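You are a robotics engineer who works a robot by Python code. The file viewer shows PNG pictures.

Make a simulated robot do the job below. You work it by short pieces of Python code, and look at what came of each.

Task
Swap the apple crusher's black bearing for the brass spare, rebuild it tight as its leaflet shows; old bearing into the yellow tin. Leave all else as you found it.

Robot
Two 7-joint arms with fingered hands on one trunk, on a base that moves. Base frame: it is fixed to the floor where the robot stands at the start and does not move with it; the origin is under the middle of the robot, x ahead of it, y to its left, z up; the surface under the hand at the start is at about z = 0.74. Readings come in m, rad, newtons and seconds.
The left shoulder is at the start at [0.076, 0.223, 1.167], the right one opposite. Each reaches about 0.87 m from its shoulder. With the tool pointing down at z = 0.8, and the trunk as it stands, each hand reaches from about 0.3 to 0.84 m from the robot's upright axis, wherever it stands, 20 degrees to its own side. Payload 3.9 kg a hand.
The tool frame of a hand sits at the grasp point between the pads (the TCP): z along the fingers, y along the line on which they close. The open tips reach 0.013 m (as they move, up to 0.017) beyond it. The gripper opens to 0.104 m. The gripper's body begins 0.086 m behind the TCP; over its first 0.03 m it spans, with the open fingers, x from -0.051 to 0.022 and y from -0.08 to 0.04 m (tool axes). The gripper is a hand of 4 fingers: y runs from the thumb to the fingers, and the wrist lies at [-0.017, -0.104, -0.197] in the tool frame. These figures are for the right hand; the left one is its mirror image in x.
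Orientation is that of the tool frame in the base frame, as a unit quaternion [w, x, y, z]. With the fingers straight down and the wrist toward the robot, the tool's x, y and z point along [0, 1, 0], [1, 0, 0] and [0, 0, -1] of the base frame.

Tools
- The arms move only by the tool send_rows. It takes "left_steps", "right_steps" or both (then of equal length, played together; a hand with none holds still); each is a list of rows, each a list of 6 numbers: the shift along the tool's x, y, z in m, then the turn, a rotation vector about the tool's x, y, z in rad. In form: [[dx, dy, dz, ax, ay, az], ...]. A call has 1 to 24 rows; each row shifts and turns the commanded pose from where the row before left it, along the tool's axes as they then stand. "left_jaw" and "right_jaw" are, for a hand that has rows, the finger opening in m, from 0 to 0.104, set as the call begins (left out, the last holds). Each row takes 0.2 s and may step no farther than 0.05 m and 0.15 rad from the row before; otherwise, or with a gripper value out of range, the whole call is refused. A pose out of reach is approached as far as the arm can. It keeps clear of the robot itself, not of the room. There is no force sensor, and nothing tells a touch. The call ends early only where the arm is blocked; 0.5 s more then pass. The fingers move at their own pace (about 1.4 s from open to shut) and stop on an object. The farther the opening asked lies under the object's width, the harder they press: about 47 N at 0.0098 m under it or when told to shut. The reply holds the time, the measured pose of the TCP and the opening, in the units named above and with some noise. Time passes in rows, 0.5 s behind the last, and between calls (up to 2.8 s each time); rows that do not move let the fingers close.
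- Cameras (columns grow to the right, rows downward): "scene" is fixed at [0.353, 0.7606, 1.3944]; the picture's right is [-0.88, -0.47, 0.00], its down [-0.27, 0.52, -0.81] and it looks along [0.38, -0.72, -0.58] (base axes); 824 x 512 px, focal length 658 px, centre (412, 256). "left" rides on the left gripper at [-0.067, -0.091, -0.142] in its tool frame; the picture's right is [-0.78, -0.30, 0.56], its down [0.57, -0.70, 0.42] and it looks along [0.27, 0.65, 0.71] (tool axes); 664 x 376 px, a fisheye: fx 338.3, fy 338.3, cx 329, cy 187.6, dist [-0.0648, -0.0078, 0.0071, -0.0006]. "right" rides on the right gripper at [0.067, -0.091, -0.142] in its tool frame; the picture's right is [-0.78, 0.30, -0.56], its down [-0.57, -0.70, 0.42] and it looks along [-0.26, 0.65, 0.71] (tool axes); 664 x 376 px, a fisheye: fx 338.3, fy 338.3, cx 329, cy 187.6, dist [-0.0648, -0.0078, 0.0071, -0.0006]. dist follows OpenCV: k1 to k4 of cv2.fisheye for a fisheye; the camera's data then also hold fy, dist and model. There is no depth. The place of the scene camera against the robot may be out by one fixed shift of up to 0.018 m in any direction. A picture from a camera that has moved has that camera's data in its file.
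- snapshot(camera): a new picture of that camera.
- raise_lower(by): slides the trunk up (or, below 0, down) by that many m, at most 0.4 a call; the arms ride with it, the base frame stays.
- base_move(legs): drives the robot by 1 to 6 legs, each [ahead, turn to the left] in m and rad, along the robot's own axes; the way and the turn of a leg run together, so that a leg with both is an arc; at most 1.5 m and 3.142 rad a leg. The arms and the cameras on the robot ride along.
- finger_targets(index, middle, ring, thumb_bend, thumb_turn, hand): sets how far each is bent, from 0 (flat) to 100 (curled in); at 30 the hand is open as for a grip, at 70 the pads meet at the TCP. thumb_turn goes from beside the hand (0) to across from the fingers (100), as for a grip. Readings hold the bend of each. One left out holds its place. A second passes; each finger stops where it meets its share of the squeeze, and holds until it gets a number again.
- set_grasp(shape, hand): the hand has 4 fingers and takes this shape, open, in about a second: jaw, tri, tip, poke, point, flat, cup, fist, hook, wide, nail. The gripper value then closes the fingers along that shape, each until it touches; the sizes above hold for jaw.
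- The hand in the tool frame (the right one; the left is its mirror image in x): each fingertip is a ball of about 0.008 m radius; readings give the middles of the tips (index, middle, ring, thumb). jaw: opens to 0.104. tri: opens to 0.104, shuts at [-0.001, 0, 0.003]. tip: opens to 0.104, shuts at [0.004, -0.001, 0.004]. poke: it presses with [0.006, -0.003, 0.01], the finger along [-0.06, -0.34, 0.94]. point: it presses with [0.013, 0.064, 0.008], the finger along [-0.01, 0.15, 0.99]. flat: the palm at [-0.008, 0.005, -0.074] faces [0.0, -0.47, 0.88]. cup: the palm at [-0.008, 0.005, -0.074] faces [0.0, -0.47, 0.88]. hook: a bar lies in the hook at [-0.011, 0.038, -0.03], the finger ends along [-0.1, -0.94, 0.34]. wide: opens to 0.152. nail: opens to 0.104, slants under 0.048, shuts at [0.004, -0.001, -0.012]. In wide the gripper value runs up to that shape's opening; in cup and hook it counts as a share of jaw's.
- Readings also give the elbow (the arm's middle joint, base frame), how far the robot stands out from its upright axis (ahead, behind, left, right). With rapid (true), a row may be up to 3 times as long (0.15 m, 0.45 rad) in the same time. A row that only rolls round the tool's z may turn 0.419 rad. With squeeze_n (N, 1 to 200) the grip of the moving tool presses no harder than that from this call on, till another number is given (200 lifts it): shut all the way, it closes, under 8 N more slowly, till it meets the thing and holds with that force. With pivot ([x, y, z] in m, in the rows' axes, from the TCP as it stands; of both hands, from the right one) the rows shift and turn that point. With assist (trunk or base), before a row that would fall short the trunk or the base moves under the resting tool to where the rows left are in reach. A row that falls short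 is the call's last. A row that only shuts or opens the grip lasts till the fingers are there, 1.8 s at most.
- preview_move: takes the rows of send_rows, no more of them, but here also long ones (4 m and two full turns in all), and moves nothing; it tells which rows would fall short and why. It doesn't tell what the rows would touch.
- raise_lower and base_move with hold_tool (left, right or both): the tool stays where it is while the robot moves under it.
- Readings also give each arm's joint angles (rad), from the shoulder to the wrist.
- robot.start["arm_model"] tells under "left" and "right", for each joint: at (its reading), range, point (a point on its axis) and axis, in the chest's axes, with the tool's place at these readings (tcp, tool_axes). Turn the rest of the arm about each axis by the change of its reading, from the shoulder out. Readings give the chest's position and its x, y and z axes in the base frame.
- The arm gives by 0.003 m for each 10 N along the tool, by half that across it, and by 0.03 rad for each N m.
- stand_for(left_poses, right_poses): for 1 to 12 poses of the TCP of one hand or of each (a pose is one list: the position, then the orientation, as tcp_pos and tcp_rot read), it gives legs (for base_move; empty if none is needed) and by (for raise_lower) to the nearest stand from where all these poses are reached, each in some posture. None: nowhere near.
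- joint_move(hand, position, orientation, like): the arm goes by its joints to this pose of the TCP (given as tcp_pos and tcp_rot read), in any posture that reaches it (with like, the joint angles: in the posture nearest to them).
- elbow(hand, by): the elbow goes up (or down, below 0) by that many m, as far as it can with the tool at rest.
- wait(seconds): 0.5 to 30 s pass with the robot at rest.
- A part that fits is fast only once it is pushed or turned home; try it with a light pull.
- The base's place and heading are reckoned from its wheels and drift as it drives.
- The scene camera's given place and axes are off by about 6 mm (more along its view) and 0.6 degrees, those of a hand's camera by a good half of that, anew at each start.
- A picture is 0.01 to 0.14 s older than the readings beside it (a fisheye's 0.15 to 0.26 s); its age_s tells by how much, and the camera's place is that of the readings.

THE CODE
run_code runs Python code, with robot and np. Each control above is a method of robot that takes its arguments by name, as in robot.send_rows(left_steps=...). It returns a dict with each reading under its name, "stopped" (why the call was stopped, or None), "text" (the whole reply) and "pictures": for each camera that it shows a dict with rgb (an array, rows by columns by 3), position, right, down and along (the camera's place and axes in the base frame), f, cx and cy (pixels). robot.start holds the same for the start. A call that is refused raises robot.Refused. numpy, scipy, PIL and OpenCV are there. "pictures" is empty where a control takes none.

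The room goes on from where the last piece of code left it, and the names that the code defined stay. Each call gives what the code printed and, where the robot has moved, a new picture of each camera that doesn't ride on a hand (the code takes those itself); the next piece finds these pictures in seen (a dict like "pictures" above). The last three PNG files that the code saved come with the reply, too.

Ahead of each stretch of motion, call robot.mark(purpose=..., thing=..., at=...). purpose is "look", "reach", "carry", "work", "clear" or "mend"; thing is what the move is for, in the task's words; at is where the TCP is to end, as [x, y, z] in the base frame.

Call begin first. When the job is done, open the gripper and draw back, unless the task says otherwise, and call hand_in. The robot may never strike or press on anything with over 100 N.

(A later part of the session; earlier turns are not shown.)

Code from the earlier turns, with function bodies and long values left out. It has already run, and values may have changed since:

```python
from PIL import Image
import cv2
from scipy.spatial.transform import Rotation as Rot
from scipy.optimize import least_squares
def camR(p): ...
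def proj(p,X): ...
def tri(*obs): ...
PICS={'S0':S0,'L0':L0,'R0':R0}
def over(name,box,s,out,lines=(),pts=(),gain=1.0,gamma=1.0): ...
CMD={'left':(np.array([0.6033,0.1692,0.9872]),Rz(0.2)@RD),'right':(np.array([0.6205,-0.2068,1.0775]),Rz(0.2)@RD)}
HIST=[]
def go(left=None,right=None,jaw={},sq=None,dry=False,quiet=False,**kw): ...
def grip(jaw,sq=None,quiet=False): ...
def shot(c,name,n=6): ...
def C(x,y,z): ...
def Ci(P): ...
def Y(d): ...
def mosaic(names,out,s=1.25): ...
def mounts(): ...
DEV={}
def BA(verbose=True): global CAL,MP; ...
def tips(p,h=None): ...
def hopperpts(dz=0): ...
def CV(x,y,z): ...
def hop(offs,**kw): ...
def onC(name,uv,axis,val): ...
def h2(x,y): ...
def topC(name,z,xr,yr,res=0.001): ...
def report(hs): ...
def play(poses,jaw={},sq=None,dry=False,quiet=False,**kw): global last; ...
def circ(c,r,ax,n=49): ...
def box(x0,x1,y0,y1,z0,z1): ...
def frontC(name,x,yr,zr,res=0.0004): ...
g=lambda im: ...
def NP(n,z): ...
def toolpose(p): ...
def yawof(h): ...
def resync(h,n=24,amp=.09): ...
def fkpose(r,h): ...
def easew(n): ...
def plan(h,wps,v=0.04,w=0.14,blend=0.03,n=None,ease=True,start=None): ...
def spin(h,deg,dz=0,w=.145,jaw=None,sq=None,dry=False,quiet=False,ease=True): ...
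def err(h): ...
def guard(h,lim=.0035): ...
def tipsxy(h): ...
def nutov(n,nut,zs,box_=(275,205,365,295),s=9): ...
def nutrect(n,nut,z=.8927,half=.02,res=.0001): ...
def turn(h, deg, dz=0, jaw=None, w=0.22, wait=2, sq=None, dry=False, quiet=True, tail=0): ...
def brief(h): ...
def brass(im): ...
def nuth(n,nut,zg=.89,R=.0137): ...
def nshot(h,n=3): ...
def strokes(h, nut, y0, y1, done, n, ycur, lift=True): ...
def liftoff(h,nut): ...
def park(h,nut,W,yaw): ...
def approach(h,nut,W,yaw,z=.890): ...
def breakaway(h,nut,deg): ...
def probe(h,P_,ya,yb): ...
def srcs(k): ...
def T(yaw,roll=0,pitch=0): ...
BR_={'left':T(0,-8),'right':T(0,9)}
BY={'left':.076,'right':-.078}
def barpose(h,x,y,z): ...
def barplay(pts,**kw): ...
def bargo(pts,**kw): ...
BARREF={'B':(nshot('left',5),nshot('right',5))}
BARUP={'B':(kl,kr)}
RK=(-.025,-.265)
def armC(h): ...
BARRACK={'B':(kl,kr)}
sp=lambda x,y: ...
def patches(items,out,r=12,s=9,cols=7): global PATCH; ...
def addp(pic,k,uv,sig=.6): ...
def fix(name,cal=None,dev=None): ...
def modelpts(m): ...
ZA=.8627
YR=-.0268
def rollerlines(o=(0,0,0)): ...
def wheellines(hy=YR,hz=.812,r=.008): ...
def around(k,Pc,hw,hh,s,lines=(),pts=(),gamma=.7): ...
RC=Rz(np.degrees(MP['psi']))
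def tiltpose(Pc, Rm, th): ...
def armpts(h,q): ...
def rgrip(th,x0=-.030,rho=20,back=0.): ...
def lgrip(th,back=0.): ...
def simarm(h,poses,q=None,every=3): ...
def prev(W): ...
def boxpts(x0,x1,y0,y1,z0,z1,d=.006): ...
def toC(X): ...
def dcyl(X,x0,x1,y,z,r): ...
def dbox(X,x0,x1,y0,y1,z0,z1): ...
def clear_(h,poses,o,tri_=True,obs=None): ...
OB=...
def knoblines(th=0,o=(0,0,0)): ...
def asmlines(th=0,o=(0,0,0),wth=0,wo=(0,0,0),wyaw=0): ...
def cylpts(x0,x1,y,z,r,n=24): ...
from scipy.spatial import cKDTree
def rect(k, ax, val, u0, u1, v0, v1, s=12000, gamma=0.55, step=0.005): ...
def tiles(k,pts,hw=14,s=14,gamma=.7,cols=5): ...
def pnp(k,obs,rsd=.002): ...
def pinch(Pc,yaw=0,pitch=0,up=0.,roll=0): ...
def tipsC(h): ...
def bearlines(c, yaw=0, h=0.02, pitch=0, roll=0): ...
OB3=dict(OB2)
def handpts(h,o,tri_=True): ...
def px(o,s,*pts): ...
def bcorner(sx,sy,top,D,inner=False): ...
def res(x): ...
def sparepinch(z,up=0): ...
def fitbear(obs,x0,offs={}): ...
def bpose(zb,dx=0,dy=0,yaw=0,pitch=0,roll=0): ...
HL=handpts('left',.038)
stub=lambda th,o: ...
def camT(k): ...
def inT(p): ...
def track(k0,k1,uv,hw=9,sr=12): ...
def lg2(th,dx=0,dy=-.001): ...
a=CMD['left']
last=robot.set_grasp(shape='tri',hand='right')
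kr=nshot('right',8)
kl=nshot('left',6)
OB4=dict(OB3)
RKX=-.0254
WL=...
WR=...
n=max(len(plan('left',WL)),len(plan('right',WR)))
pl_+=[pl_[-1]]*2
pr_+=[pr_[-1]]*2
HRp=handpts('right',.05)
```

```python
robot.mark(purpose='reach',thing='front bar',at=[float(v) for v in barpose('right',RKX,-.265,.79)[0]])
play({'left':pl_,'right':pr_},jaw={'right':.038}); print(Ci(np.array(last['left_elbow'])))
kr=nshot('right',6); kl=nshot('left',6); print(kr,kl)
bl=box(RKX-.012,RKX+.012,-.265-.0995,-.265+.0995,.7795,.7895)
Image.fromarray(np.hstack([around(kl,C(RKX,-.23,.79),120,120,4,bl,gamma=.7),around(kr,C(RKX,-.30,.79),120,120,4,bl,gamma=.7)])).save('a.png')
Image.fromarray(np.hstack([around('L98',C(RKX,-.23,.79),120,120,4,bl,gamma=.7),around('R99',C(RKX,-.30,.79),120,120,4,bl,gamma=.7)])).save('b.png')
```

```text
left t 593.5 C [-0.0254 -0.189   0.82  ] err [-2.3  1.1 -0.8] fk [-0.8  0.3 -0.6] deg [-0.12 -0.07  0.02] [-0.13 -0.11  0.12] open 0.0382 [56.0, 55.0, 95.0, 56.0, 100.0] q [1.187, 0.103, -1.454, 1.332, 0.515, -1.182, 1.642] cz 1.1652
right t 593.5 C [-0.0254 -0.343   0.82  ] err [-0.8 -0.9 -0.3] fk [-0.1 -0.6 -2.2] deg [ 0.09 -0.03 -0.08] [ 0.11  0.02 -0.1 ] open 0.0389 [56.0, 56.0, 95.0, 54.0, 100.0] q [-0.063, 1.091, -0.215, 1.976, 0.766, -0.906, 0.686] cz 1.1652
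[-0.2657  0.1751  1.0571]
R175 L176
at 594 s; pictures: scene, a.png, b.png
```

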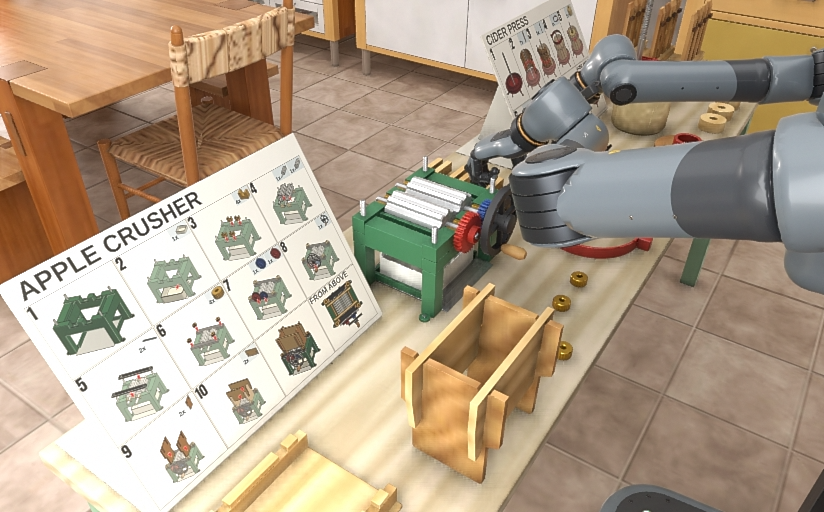

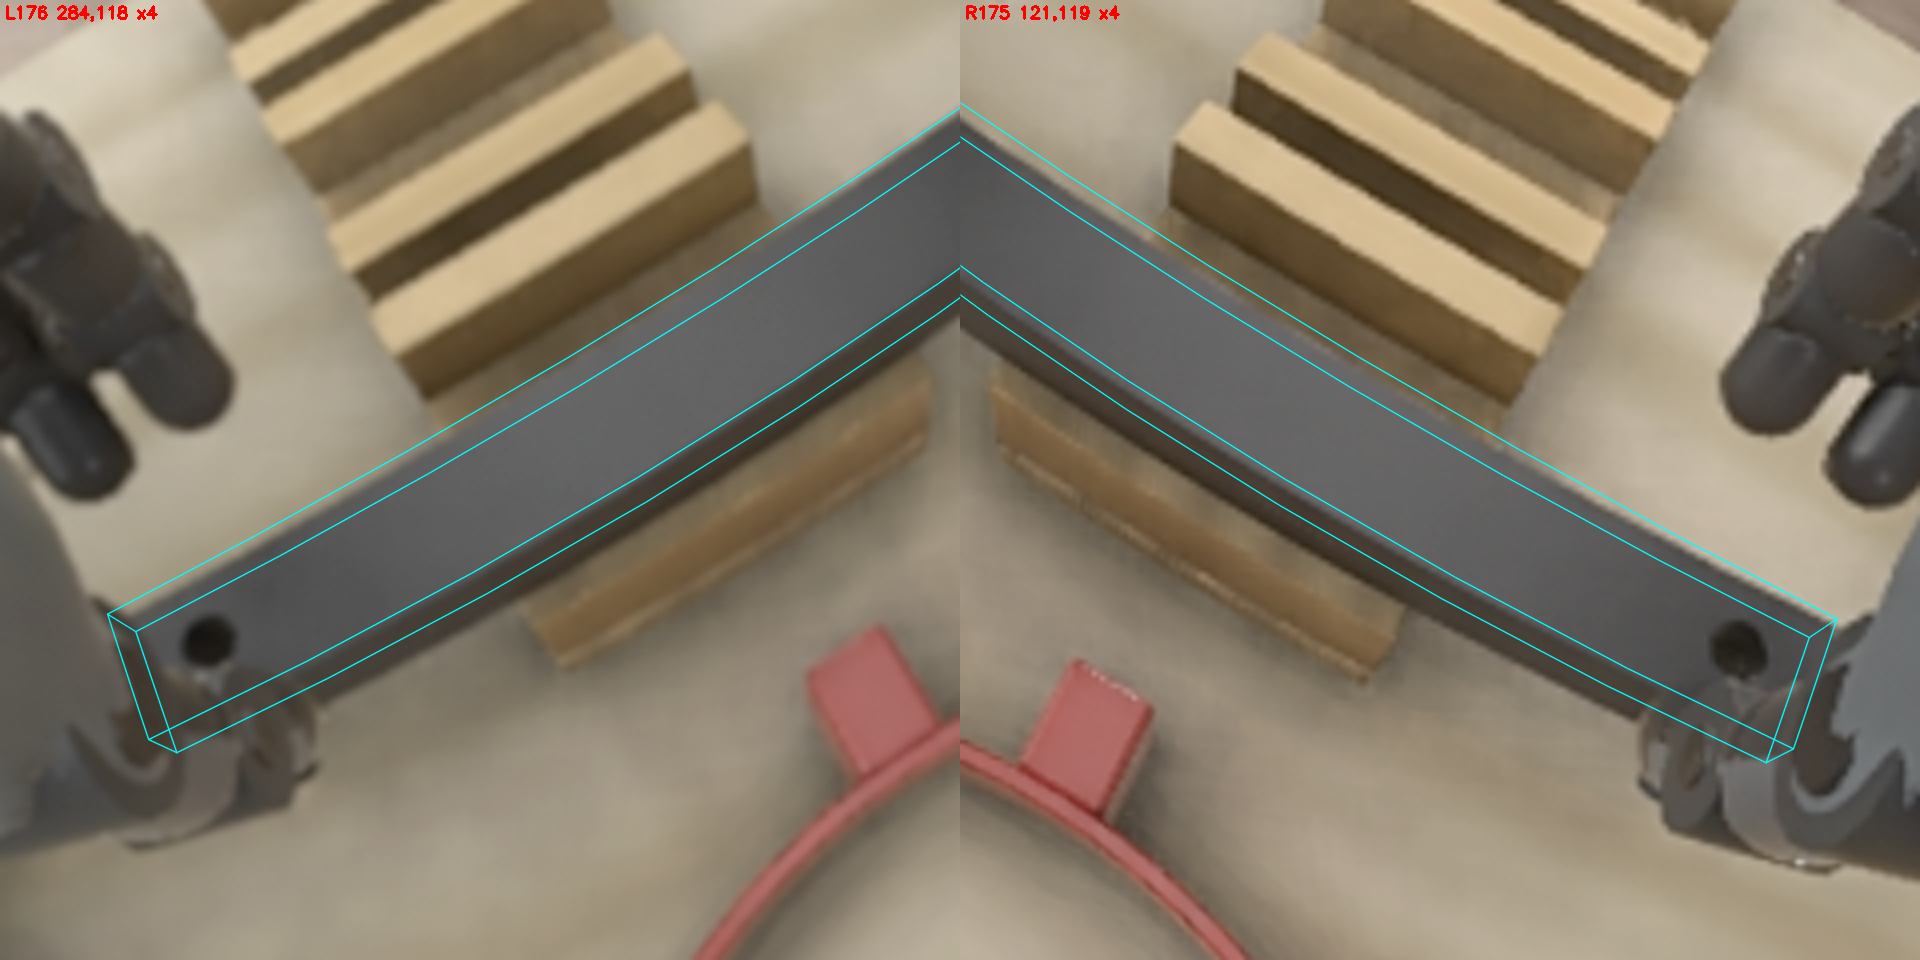

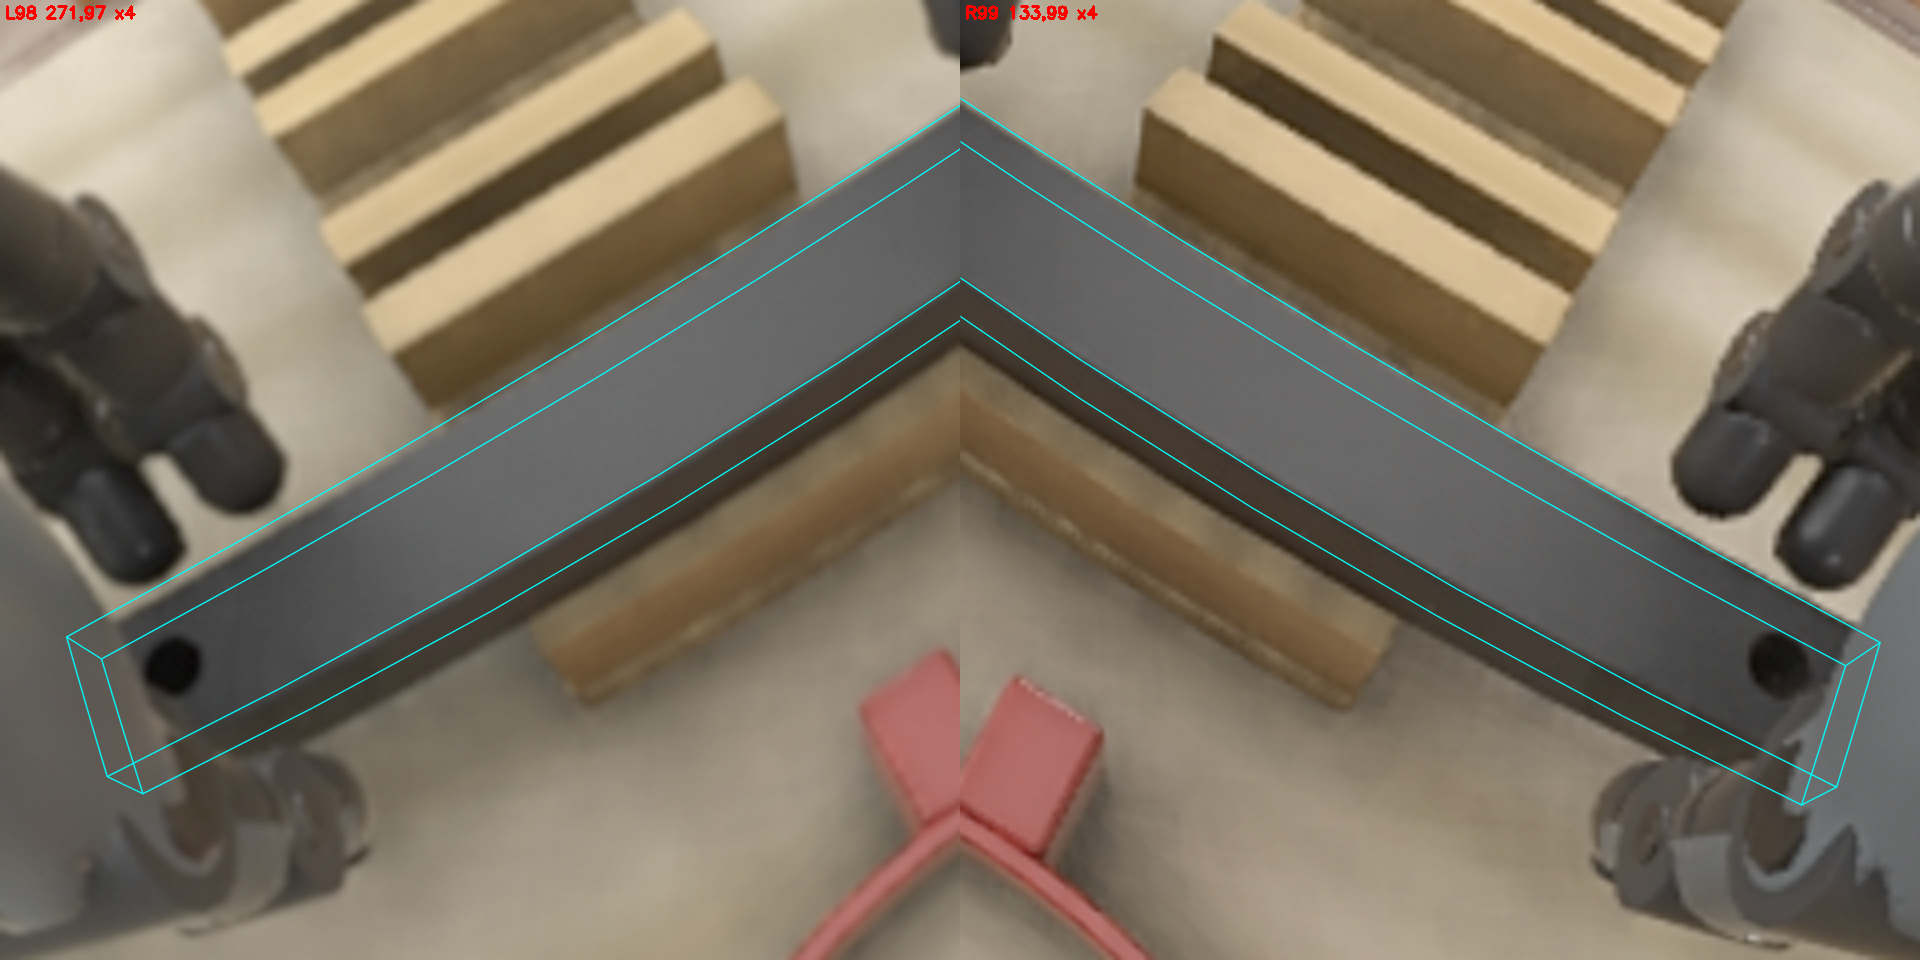

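```python
barplay([(RKX-.0004,-.265,z) for z in(.812,.801,.793,.789,.789)],quiet=True); guard('left'); guard('right')
grip({'left':.014,'right':.014},sq=200)
k0=(nshot('left',4),nshot('right',4))
robot.mark(purpose='carry',thing='front bar',at=[float(v) for v in barpose('right',-.0642,0,.8795)[0]])
barplay([(RKX-.0004,-.265,z) for z in(.792,.80,.815,.83,.83,.83)])
k1=(nshot('left',4),nshot('right',4)); print(k0,k1)
Image.fromarray(np.vstack([np.hstack([over(k,(270,190,390,310),5,None,gamma=.6) for k in('L96',k0[0],k1[0])]),np.hstack([over(k,(270,190,390,310),5,None,gamma=.6) for k in('R97',k0[1],k1[1])])])).save('a.png')
```

```text
left t 595.8 C [-0.0258 -0.189   0.789 ] err [-0.9  1.4  0.3] fk [-1.7  0.8 -0.9] deg [-0.12 -0.07  0.02] [-0.17 -0.05  0.09] open 0.0174 [62.0, 63.0, 99.0, 63.0, 100.0] q [1.143, 0.073, -1.489, 1.265, 0.473, -1.127, 1.656] cz 1.1652
right t 595.8 C [-0.0258 -0.343   0.789 ] err [ 0.4 -0.3 -2.1] fk [-1.2  0.1 -3.1] deg [ 0.1  -0.02 -0.24] [ 0.08  0.1  -0.17] open 0.0179 [63.0, 63.0, 98.0, 62.0, 100.0] q [-0.063, 1.04, -0.264, 1.92, 0.709, -0.857, 0.675] cz 1.1652
left t 597.5 C [-0.0258 -0.189   0.83  ] err [-1.8  0.1  1. ] fk [-1.2 -0.5  2. ] deg [-0.12 -0.07  0.02] [-0.14 -0.09  0.11] open 0.0183 [63.0, 63.0, 100.0, 63.0, 100.0] q [1.197, 0.11, -1.438, 1.353, 0.525, -1.203, 1.635] cz 1.1675
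right t 597.5 C [-0.0258 -0.343   0.83  ] err [ 1.3 -2.5 -1. ] fk [ 1.3 -2.1 -0.8] deg [ 0.09 -0.03 -0.08] [ 0.1  -0.01 -0.1 ] open 0.0183 [63.0, 63.0, 100.0, 62.0, 100.0] q [-0.061, 1.101, -0.197, 1.986, 0.785, -0.922, 0.682] cz 1.1675
('L177', 'R178') ('L179', 'R180')
at 598 s; pictures: scene, a.png
```

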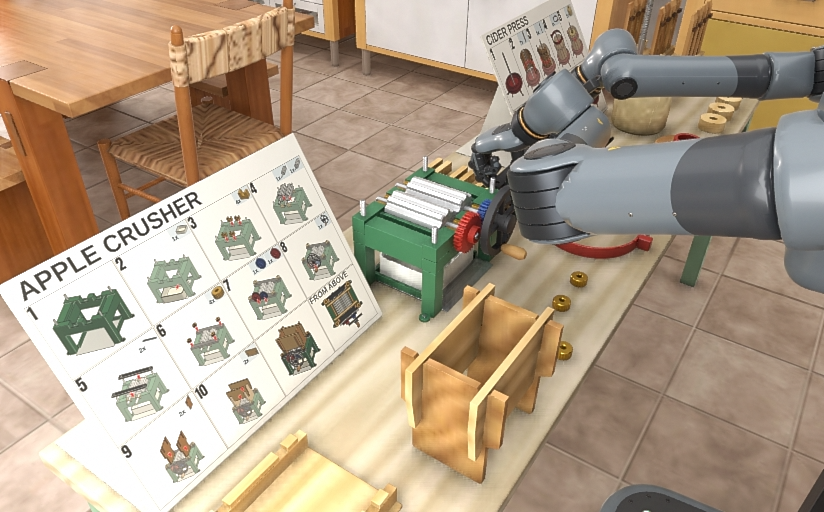

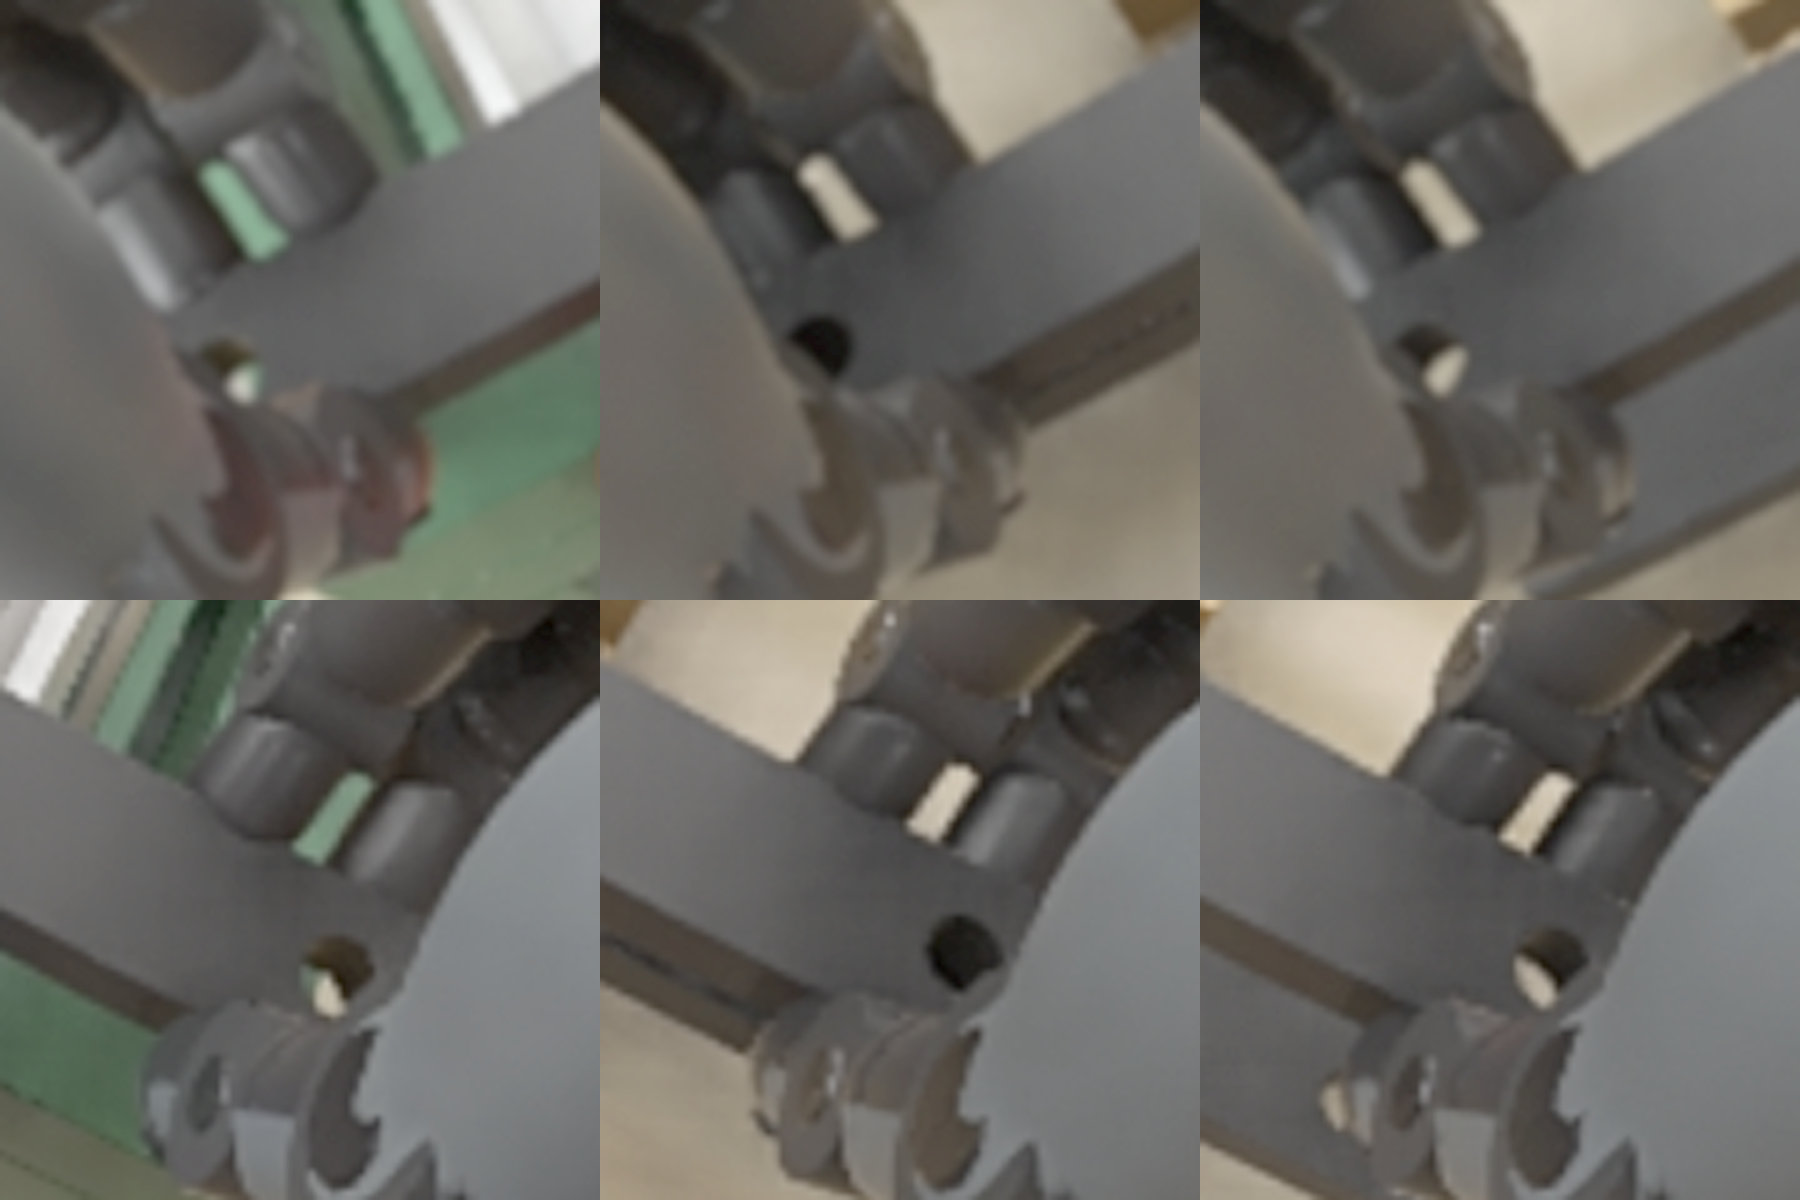

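```python
pts=[(RKX,-.265,.94),(-.05,-.1,.942),(-.0644,0,.94),(-.0644,0,.909)]
n=len(plan('left',[barpose('left',*p) for p in pts],v=.035,blend=.03))
W={h:plan(h,[barpose(h,*p) for p in pts],n=n,blend=.03) for h in('left','right')}
for h in W: W[h]+=[W[h][-1]]*2; clear_(h,W[h],.02,obs=OB4)
print([Ci(p[0]).round(3).tolist() for p in W['left'][2:7]])
r=prev(W); assert 'every row' in r['text']
play(W)
kl=nshot('left',8); kr=nshot('right',8); print(kl,kr)
st=[NP(n_,z) for n_ in('FL','FR') for z in(.8958,.8697)]
Image.fromarray(np.vstack([np.hstack([over(k,(260,90,660,376),2,None,(),st,gamma=.6) for k in(kl,'L96')]),np.hstack([over(k,(0,90,400,376),2,None,(),st,gamma=.6) for k in(kr,'R97')])])).save('a.png')
Image.fromarray(np.vstack([np.hstack([over(k,(290,235,350,295),13,None,(),st,gamma=.55) for k in(kl,'L96')]),np.hstack([over(k,(305,235,365,295),13,None,(),st,gamma=.55) for k in(kr,'R97')])])).save('b.png')
```

```text
left {'red': (0.0203, 12), 'frame': (0.0253, 12), 'studs': (0.0056, 12), 'hopper': (0.0948, 14), 'table': (0.0929, 0), 'lroll': (0.0223, 14), 'wheel': (0.0311, 8), 'hub': (0.0597, 7), 'knob': (0.1116, 7), 'rroll': (0.042, 7), 'ring': (0.0721, 0)}
right {'red': (0.0641, 12), 'frame': (0.025, 14), 'studs': (0.0056, 12), 'hopper': (0.2354, 14), 'table': (0.0925, 0), 'lroll': (0.0668, 12), 'wheel': (0.0156, 14), 'hub': (0.0418, 12), 'knob': (0.0858, 14), 'rroll': (0.0237, 14), 'ring': (0.0719, 0)}
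[[-0.026, -0.189, 0.917], [-0.029, -0.167, 0.94], [-0.034, -0.132, 0.941], [-0.039, -0.098, 0.941], [-0.044, -0.064, 0.942]]
15 ['every row is in reach']
left t 600.7 C [-0.0644  0.076   0.909 ] err [0.8 0.4 0.1] fk [1.4 0.6 0.3] deg [ 0.22  0.23 -0.01] [ 0.17  0.17 -0.01] open 0.0183 [63.0, 63.0, 100.0, 63.0, 100.0] q [0.934, 0.995, -1.157, 2.176, 0.63, -1.225, 1.405] cz 1.1648
right t 600.7 C [-0.0644 -0.078   0.909 ] err [-0.9 -1.7 -1.1] fk [-1.1 -0.3 -1.2] deg [0.02 0.04 0.09] [0.06 0.01 0.14] open 0.0187 [63.0, 64.0, 100.0, 62.0, 100.0] q [0.496, 0.859, -0.763, 2.26, 0.426, -1.471, 1.29] cz 1.1648
L181 R182
at 601 s; pictures: scene, a.png, b.png
```

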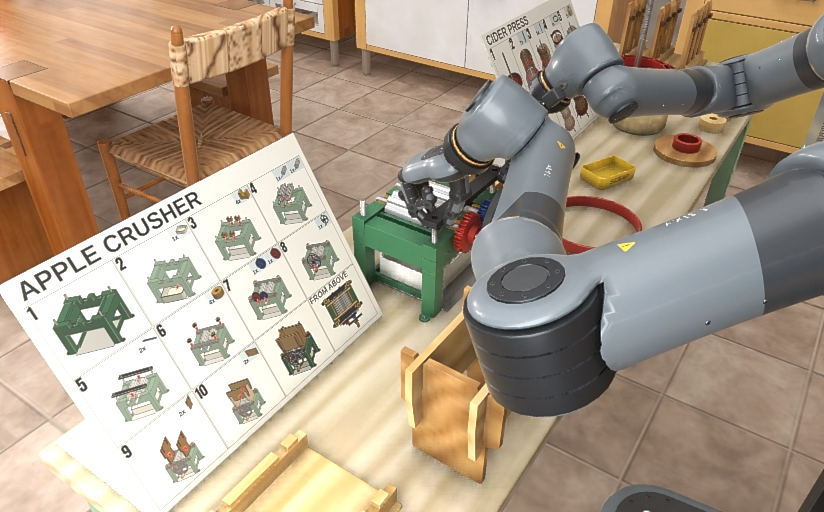

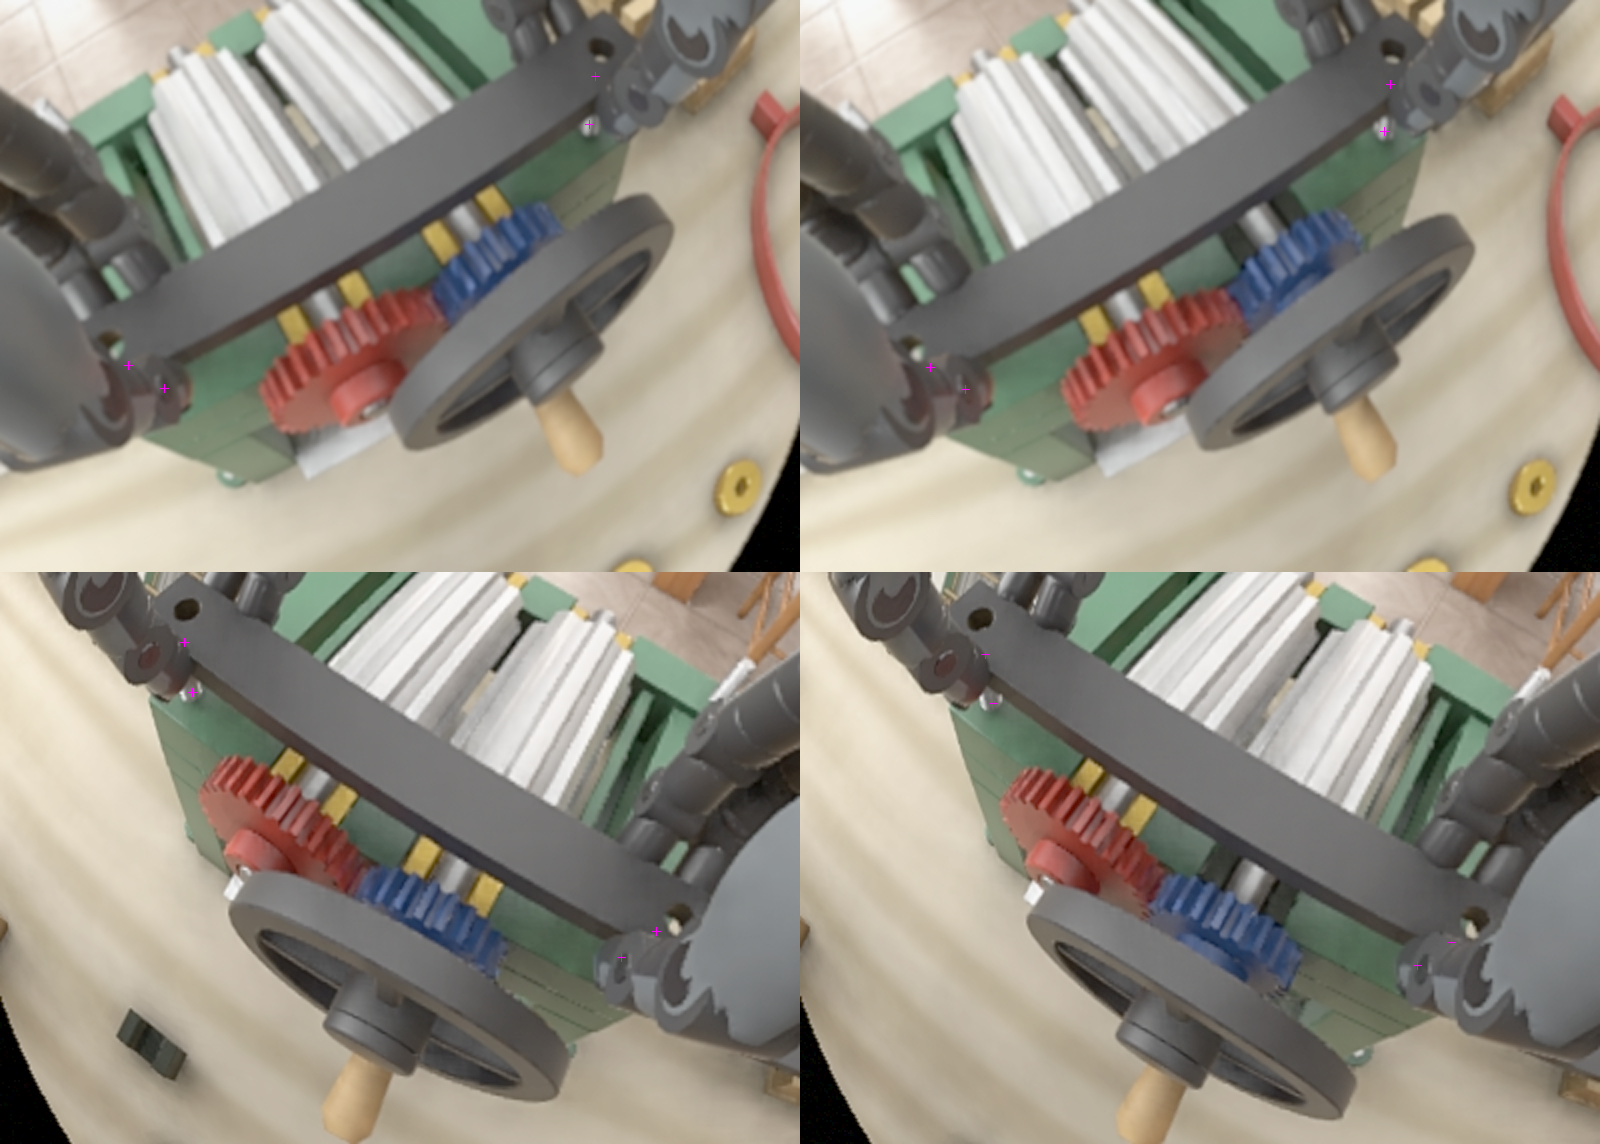

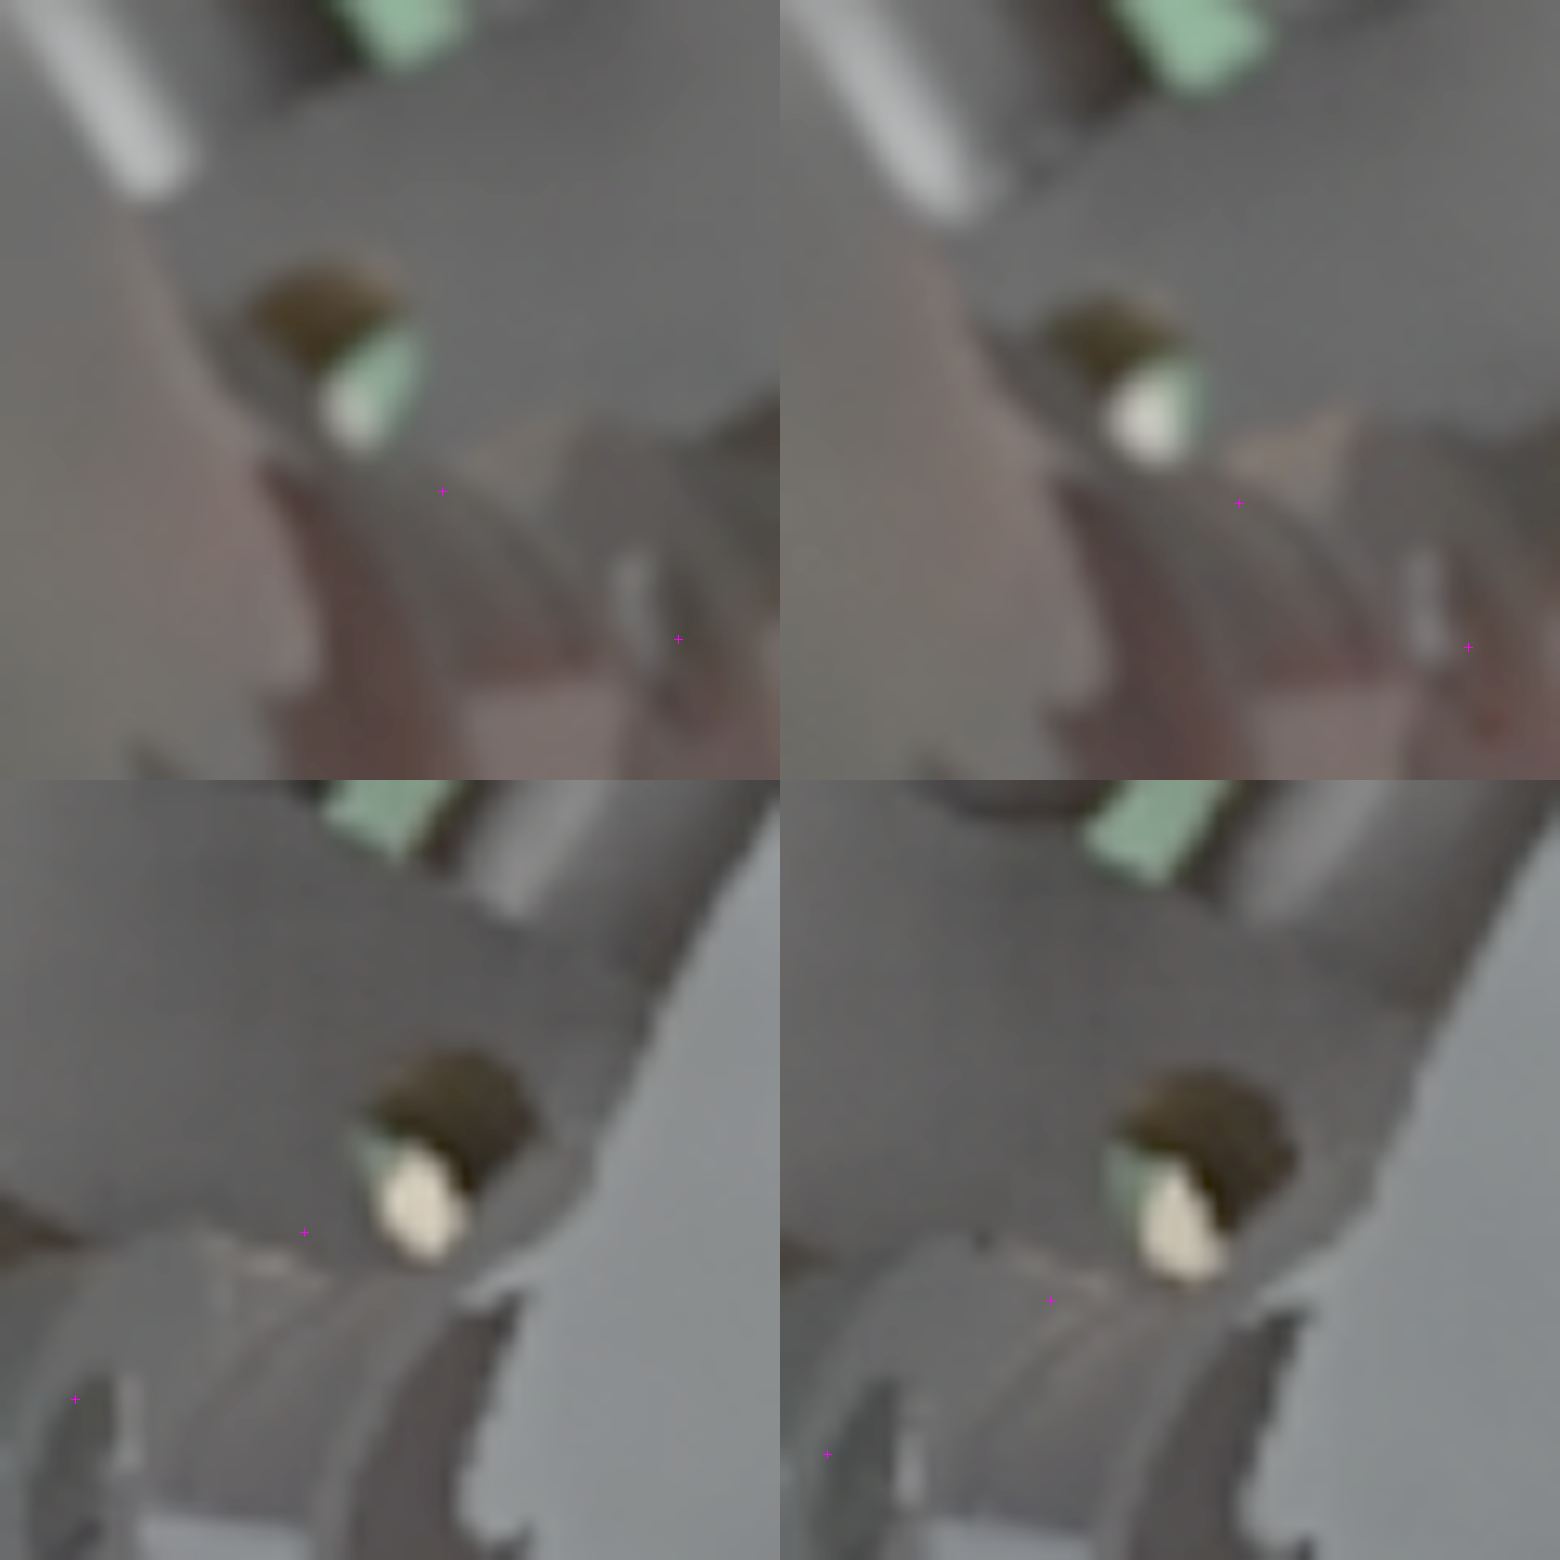

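```python
def up4(k):
    p=PICS[k]
    if 'g4' not in p: p['g4']=cv2.resize((p['rgb']/255.).astype(np.float32)**.6,None,fx=4,fy=4,interpolation=cv2.INTER_CUBIC)
    return p['g4']
def match(k0,uv0,k1,uv1,hw=8,sr=6):
    a,b=up4(k0),up4(k1); u0,v0=[int(round(4*(t+.5))) for t in uv0]; u1,v1=[int(round(4*(t+.5))) for t in uv1]; H_,W_=a.shape[:2]; m=4*(hw+sr)
    if min(u0,v0,W_-u0,H_-v0)<4*hw or min(u1,v1,W_-u1,H_-v1)<m: return None,0
    r=cv2.matchTemplate(b[v1-m:v1+m,u1-m:u1+m],a[v0-4*hw:v0+4*hw,u0-4*hw:u0+4*hw],cv2.TM_CCOEFF_NORMED); _,mx,_,loc=cv2.minMaxLoc(r)
    return np.array(uv0)+(np.array([u1-u0,v1-v0])+np.array(loc)-4*sr)/4,mx
STAT={'bFLl':(-.0725,.038,.867),'bFLr':(-.0725,.016,.867),'wFL':(-.076,.098,.8697),'wFR':(-.076,-.098,.8697),'wBL':(.076,.098,.8697),'wBR':(.076,-.098,.8697),'wBLi':(.052,.065,.8697),'wBRi':(.052,-.065,.8697),
 'nBL':(.076,.042,.8697),'nBR':(.076,-.042,.8697),'nBm':(.076,0,.8697),'shL':(.083,.0268,.865),'rl1':(.049,.035,.886),'rl2':(-.049,.035,.886),'shF':(-.104,.0268,.8627),'redL':(-.085,.058,.87),'sbFL':(-.064,.0859,.872),'sbFR':(-.064,-.0859,.872),'sBL':(.064,.0859,.893),'sBR':(.064,-.0859,.893),
 'sbBL':(.064,.0859,.872),'sbBR':(.064,-.0859,.872),'fFL':(-.064,.107,.7465),'fFR':(-.064,-.107,.7465),'fBL':(.064,.107,.7465),'fBR':(.064,-.107,.7465),'tray':(-.105,.07,.76),'nutFR':(-.225,-.115,.753),'nutBR':(-.225,-.045,.753),'nutFL':(-.225,.025,.753),'lug':(-.075,-.27,.755),'wFLi':(-.052,.065,.8697),'wFRi':(-.052,-.065,.8697)}
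def relpose(k0,k1,skip=(),show=True):
    c0=fix(k0); DEV.pop(k1,None); c=fix(k1); X=[];U=[];N=[]
    for n,v in STAT.items():
        if n in skip: continue
        p=C(*v)
        if (p-c0['position'])@c0['along']<.03: continue
        u,m=match(k0,proj(c0,p),k1,proj(c,p))
        if u is not None and m>.93: X.append(p);U.append(u);N.append(n)
    X=np.array(X);U=np.array(U)
    def cam(x):
        d=dict(c); R=camR(c)@Rot.from_rotvec(x[3:]).as_matrix().T; d.update(position=c['position']+x[:3],right=R[0],down=R[1],along=R[2]); return d
    s=least_squares(lambda x:np.r_[(proj(cam(x),X)-U).ravel()/.25,x[3:]/.003,x[:3]/.003],np.zeros(6),x_scale=.001,loss='cauchy',f_scale=1.5)
    x=s.x; P_,R_=PICS[k1]['tp']; Pt=c['position']+x[:3]+Rot.from_rotvec(x[3:]).apply(P_-c['position']); DEV[k1]=np.r_[Pt-P_,x[3:]]
    e=np.linalg.norm(proj(cam(x),X)-U,axis=1)
    if show: print(k1,'shift',(RC.T@(Pt-P_)*1000).round(1),np.degrees(RC.T@x[3:]).round(2),'good',[n for n,t in zip(N,e) if t<.6],'bad',[(n,round(t,1)) for n,t in zip(N,e) if t>=.6])
relpose('L96','L181'); relpose('R97','R182')
HP_={}
ims=[]
for k in('L96','L181','R97','R182'):
    z=.912 if k in('L96','R97') else .9105
    ims.append(tiles(k,{k+'FL':(-.064,.0859,z),k+'FR':(-.064,-.0859,z)},hw=13,s=18,gamma=.55,cols=2))
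Image.fromarray(np.vstack([np.hstack(ims[:2]),np.hstack(ims[2:])])).save('a.png')
```

```text
L181 shift [ 0.1 -0.8  0.2] [ 0.02 -0.11 -0.07] good ['bFLl', 'bFLr', 'wFL', 'wBR', 'wBLi', 'wBRi', 'nBL', 'nBR', 'nBm', 'rl1', 'shF', 'sBL', 'sBR', 'sbBR', 'fFL', 'nutFR', 'lug'] bad [('wBL', np.float64(3.3)), ('shL', np.float64(0.6)), ('redL', np.float64(0.6)), ('sbFL', np.float64(1.0)), ('sbBL', np.float64(2.8)), ('fBL', np.float64(2.3)), ('fBR', np.float64(1.9)), ('wFLi', np.float64(1.5)), ('wFRi', np.float64(2.6))]
R182 shift [ 0.2 -0.   2.1] [-0.06  0.57  0.06] good ['wFL', 'wBL', 'wBLi', 'wBRi', 'nBL', 'nBR', 'nBm', 'shL', 'rl1', 'shF', 'sbBL', 'fBR'] bad [('bFLl', np.float64(1.5)), ('bFLr', np.float64(1.2)), ('wFR', np.float64(3.3)), ('wBR', np.float64(4.2)), ('sbFR', np.float64(2.9)), ('sbBR', np.float64(4.6)), ('fFL', np.float64(1.3)), ('fBL', np.float64(2.1)), ('wFLi', np.float64(3.4)), ('wFRi', np.float64(7.2))]
at 601 s; pictures: a.png
```

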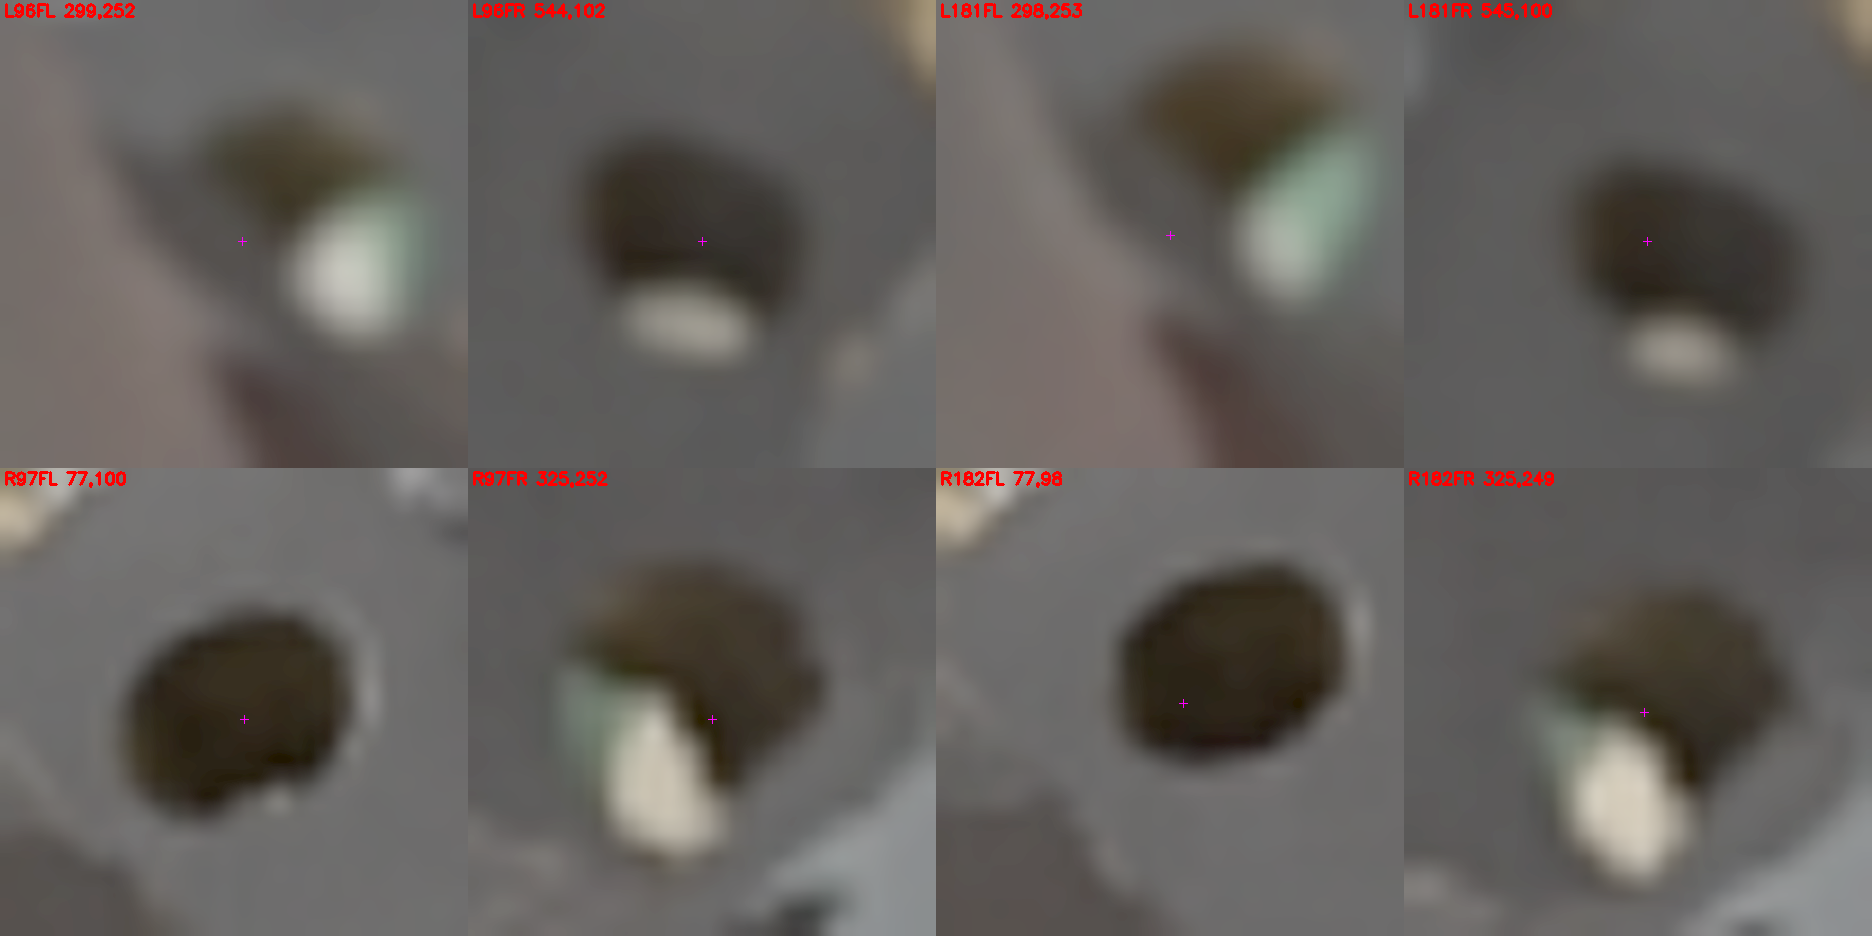

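```python
def relpose(k0,k1,use,show=True,rsd=.0015):
    c0=fix(k0); DEV.pop(k1,None); c=fix(k1); X=[];U=[];N=[]
    for n in use:
        p=C(*STAT[n]) if isinstance(n,str) else C(*n)
        u,m=match(k0,proj(c0,p),k1,proj(c,p),hw=7)
        if u is not None and m>.9: X.append(p);U.append(u);N.append(n)
    X=np.array(X);U=np.array(U)
    def cam(x):
        d=dict(c); R=camR(c)@Rot.from_rotvec(x[3:]).as_matrix().T; d.update(position=c['position']+x[:3],right=R[0],down=R[1],along=R[2]); return d
    s=least_squares(lambda x:np.r_[(proj(cam(x),X)-U).ravel()/.3,x[3:]/rsd,x[:3]/.003],np.zeros(6),x_scale=.001,loss='soft_l1',f_scale=1.5)
    x=s.x; P_,R_=PICS[k1]['tp']; Pt=c['position']+x[:3]+Rot.from_rotvec(x[3:]).apply(P_-c['position']); DEV[k1]=np.r_[Pt-P_,x[3:]]
    e=np.linalg.norm(proj(cam(x),X)-U,axis=1)
    if show: print(k1,'shift',(RC.T@(Pt-P_)*1000).round(1),np.degrees(RC.T@x[3:]).round(2),[(n,float(round(t,1))) for n,t in zip(N,e)])
STAT.update(redT=(-.085,.045,.89),redL2=(-.091,.058,.865),legFL=(-.076,.098,.745),trayL=(-.107,.068,.765))
USEL=['wBR','wBLi','wBRi','nBL','nBR','nBm','rl1','shF','sBL','sBR','fFL','nutFR','lug','redT','redL2','wFL','shL']
USER=['wFL','wBL','wBLi','wBRi','nBL','nBR','nBm','shL','rl1','sBL','sBR','redT','redL2','fFL','shF']
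relpose('L96','L181',USEL); relpose('R97','R182',USER)
def holes(kl,kr,pl,pr):
    out=[]
    for a,b in zip(pl,pr):
        X,e=tri((fix(kl),a),(fix(kr),b)); out.append(Ci(X)); print(kl,Ci(X).round(4),e)
    return np.array(out)
p1=lambda o,u:px(o,18,u)[0]
h0=holes('L96','R97',[p1((299,252),(312,222)),p1((544,102),(224,245))],[p1((77,100),(240,247)),p1((325,252),(222,240))])
h1=holes('L181','R182',[p1((298,253),(327,166)),p1((545,100),(284,272))],[p1((77,98),(296,197)),p1((325,249),(261,267))])
print(((h1-h0)*1000).round(1))
```

```text
L181 shift [ 0.3 -0.8  0.3] [ 0.03 -0.04 -0.08] [('wBR', 0.6), ('wBLi', 0.1), ('wBRi', 0.4), ('nBL', 0.2), ('nBR', 0.1), ('nBm', 1.0), ('rl1', 0.3), ('shF', 0.6), ('sBL', 0.4), ('sBR', 0.1), ('fFL', 0.0), ('nutFR', 0.2), ('lug', 0.1), ('redT', 0.3), ('redL2', 0.3), ('wFL', 0.2), ('shL', 0.6)]
R182 shift [-0.3  0.3  0.7] [-0.04  0.04 -0.03] [('wFL', 0.6), ('wBL', 0.1), ('wBLi', 0.3), ('wBRi', 0.5), ('nBL', 0.4), ('nBR', 0.3), ('nBm', 1.8), ('shL', 0.5), ('rl1', 0.1), ('sBR', 0.4), ('redT', 0.3), ('redL2', 0.2), ('fFL', 2.0), ('shF', 0.6)]
L96 [-0.0679  0.0812  0.9182] [[-0.2, -0.4], [-0.2, 0.4]]
L96 [-0.0645 -0.0848  0.9129] [[0.0, 0.1], [0.0, -0.1]]
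L181 [-0.0666  0.08    0.9166] [[-0.1, -0.2], [-0.1, 0.2]]
L181 [-0.0662 -0.0856  0.9113] [[-0.0, -0.0], [-0.0, 0.0]]
[[ 1.3 -1.2 -1.7]
 [-1.7 -0.8 -1.5]]
at 601 s; pictures: none, as the robot has not moved
```

```python
import inspect
print(BY, {h:BR_[h].round(3) for h in BR_})
report(['left','right'])
print(BARUP,BARREF)
```

```text
{'left': 0.076, 'right': -0.078} {'left': array([[ 0.1  ,  0.995, -0.014],
       [ 0.985, -0.101, -0.138],
       [-0.139,  0.   , -0.99 ]]), 'right': array([[ 0.099,  0.995,  0.016],
       [ 0.983, -0.101,  0.156],
       [ 0.156,  0.   , -0.988]])}
left t 600.7 C [-0.0644  0.076   0.909 ] err [0.8 0.4 0.1] fk [1.4 0.6 0.3] deg [ 0.22  0.23 -0.01] [ 0.17  0.17 -0.01] open 0.0183 [63.0, 63.0, 100.0, 63.0, 100.0] q [0.934, 0.995, -1.157, 2.176, 0.63, -1.225, 1.405] cz 1.1648
right t 600.7 C [-0.0644 -0.078   0.909 ] err [-0.9 -1.7 -1.1] fk [-1.1 -0.3 -1.2] deg [0.02 0.04 0.09] [0.06 0.01 0.14] open 0.0187 [63.0, 64.0, 100.0, 62.0, 100.0] q [0.496, 0.859, -0.763, 2.26, 0.426, -1.471, 1.29] cz 1.1648
{'B': ('L88', 'R89'), 'F': ('L96', 'R97')} {'B': ('L86', 'R87'), 'F': ('L94', 'R95')}
at 601 s; pictures: none, as the robot has not moved
```

```python
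a=np.vstack([np.hstack([over('L181',(0,0,664,376),1.5,None,gamma=.7),over('R182',(0,0,664,376),1.5,None,gamma=.7)]),np.hstack([over('L96',(0,0,664,376),1.5,None,gamma=.7),over('R97',(0,0,664,376),1.5,None,gamma=.7)])])
Image.fromarray(a).save('a.png'); print(a.shape)
```

```text
(1128, 1992, 3)
at 601 s; pictures: a.png
```

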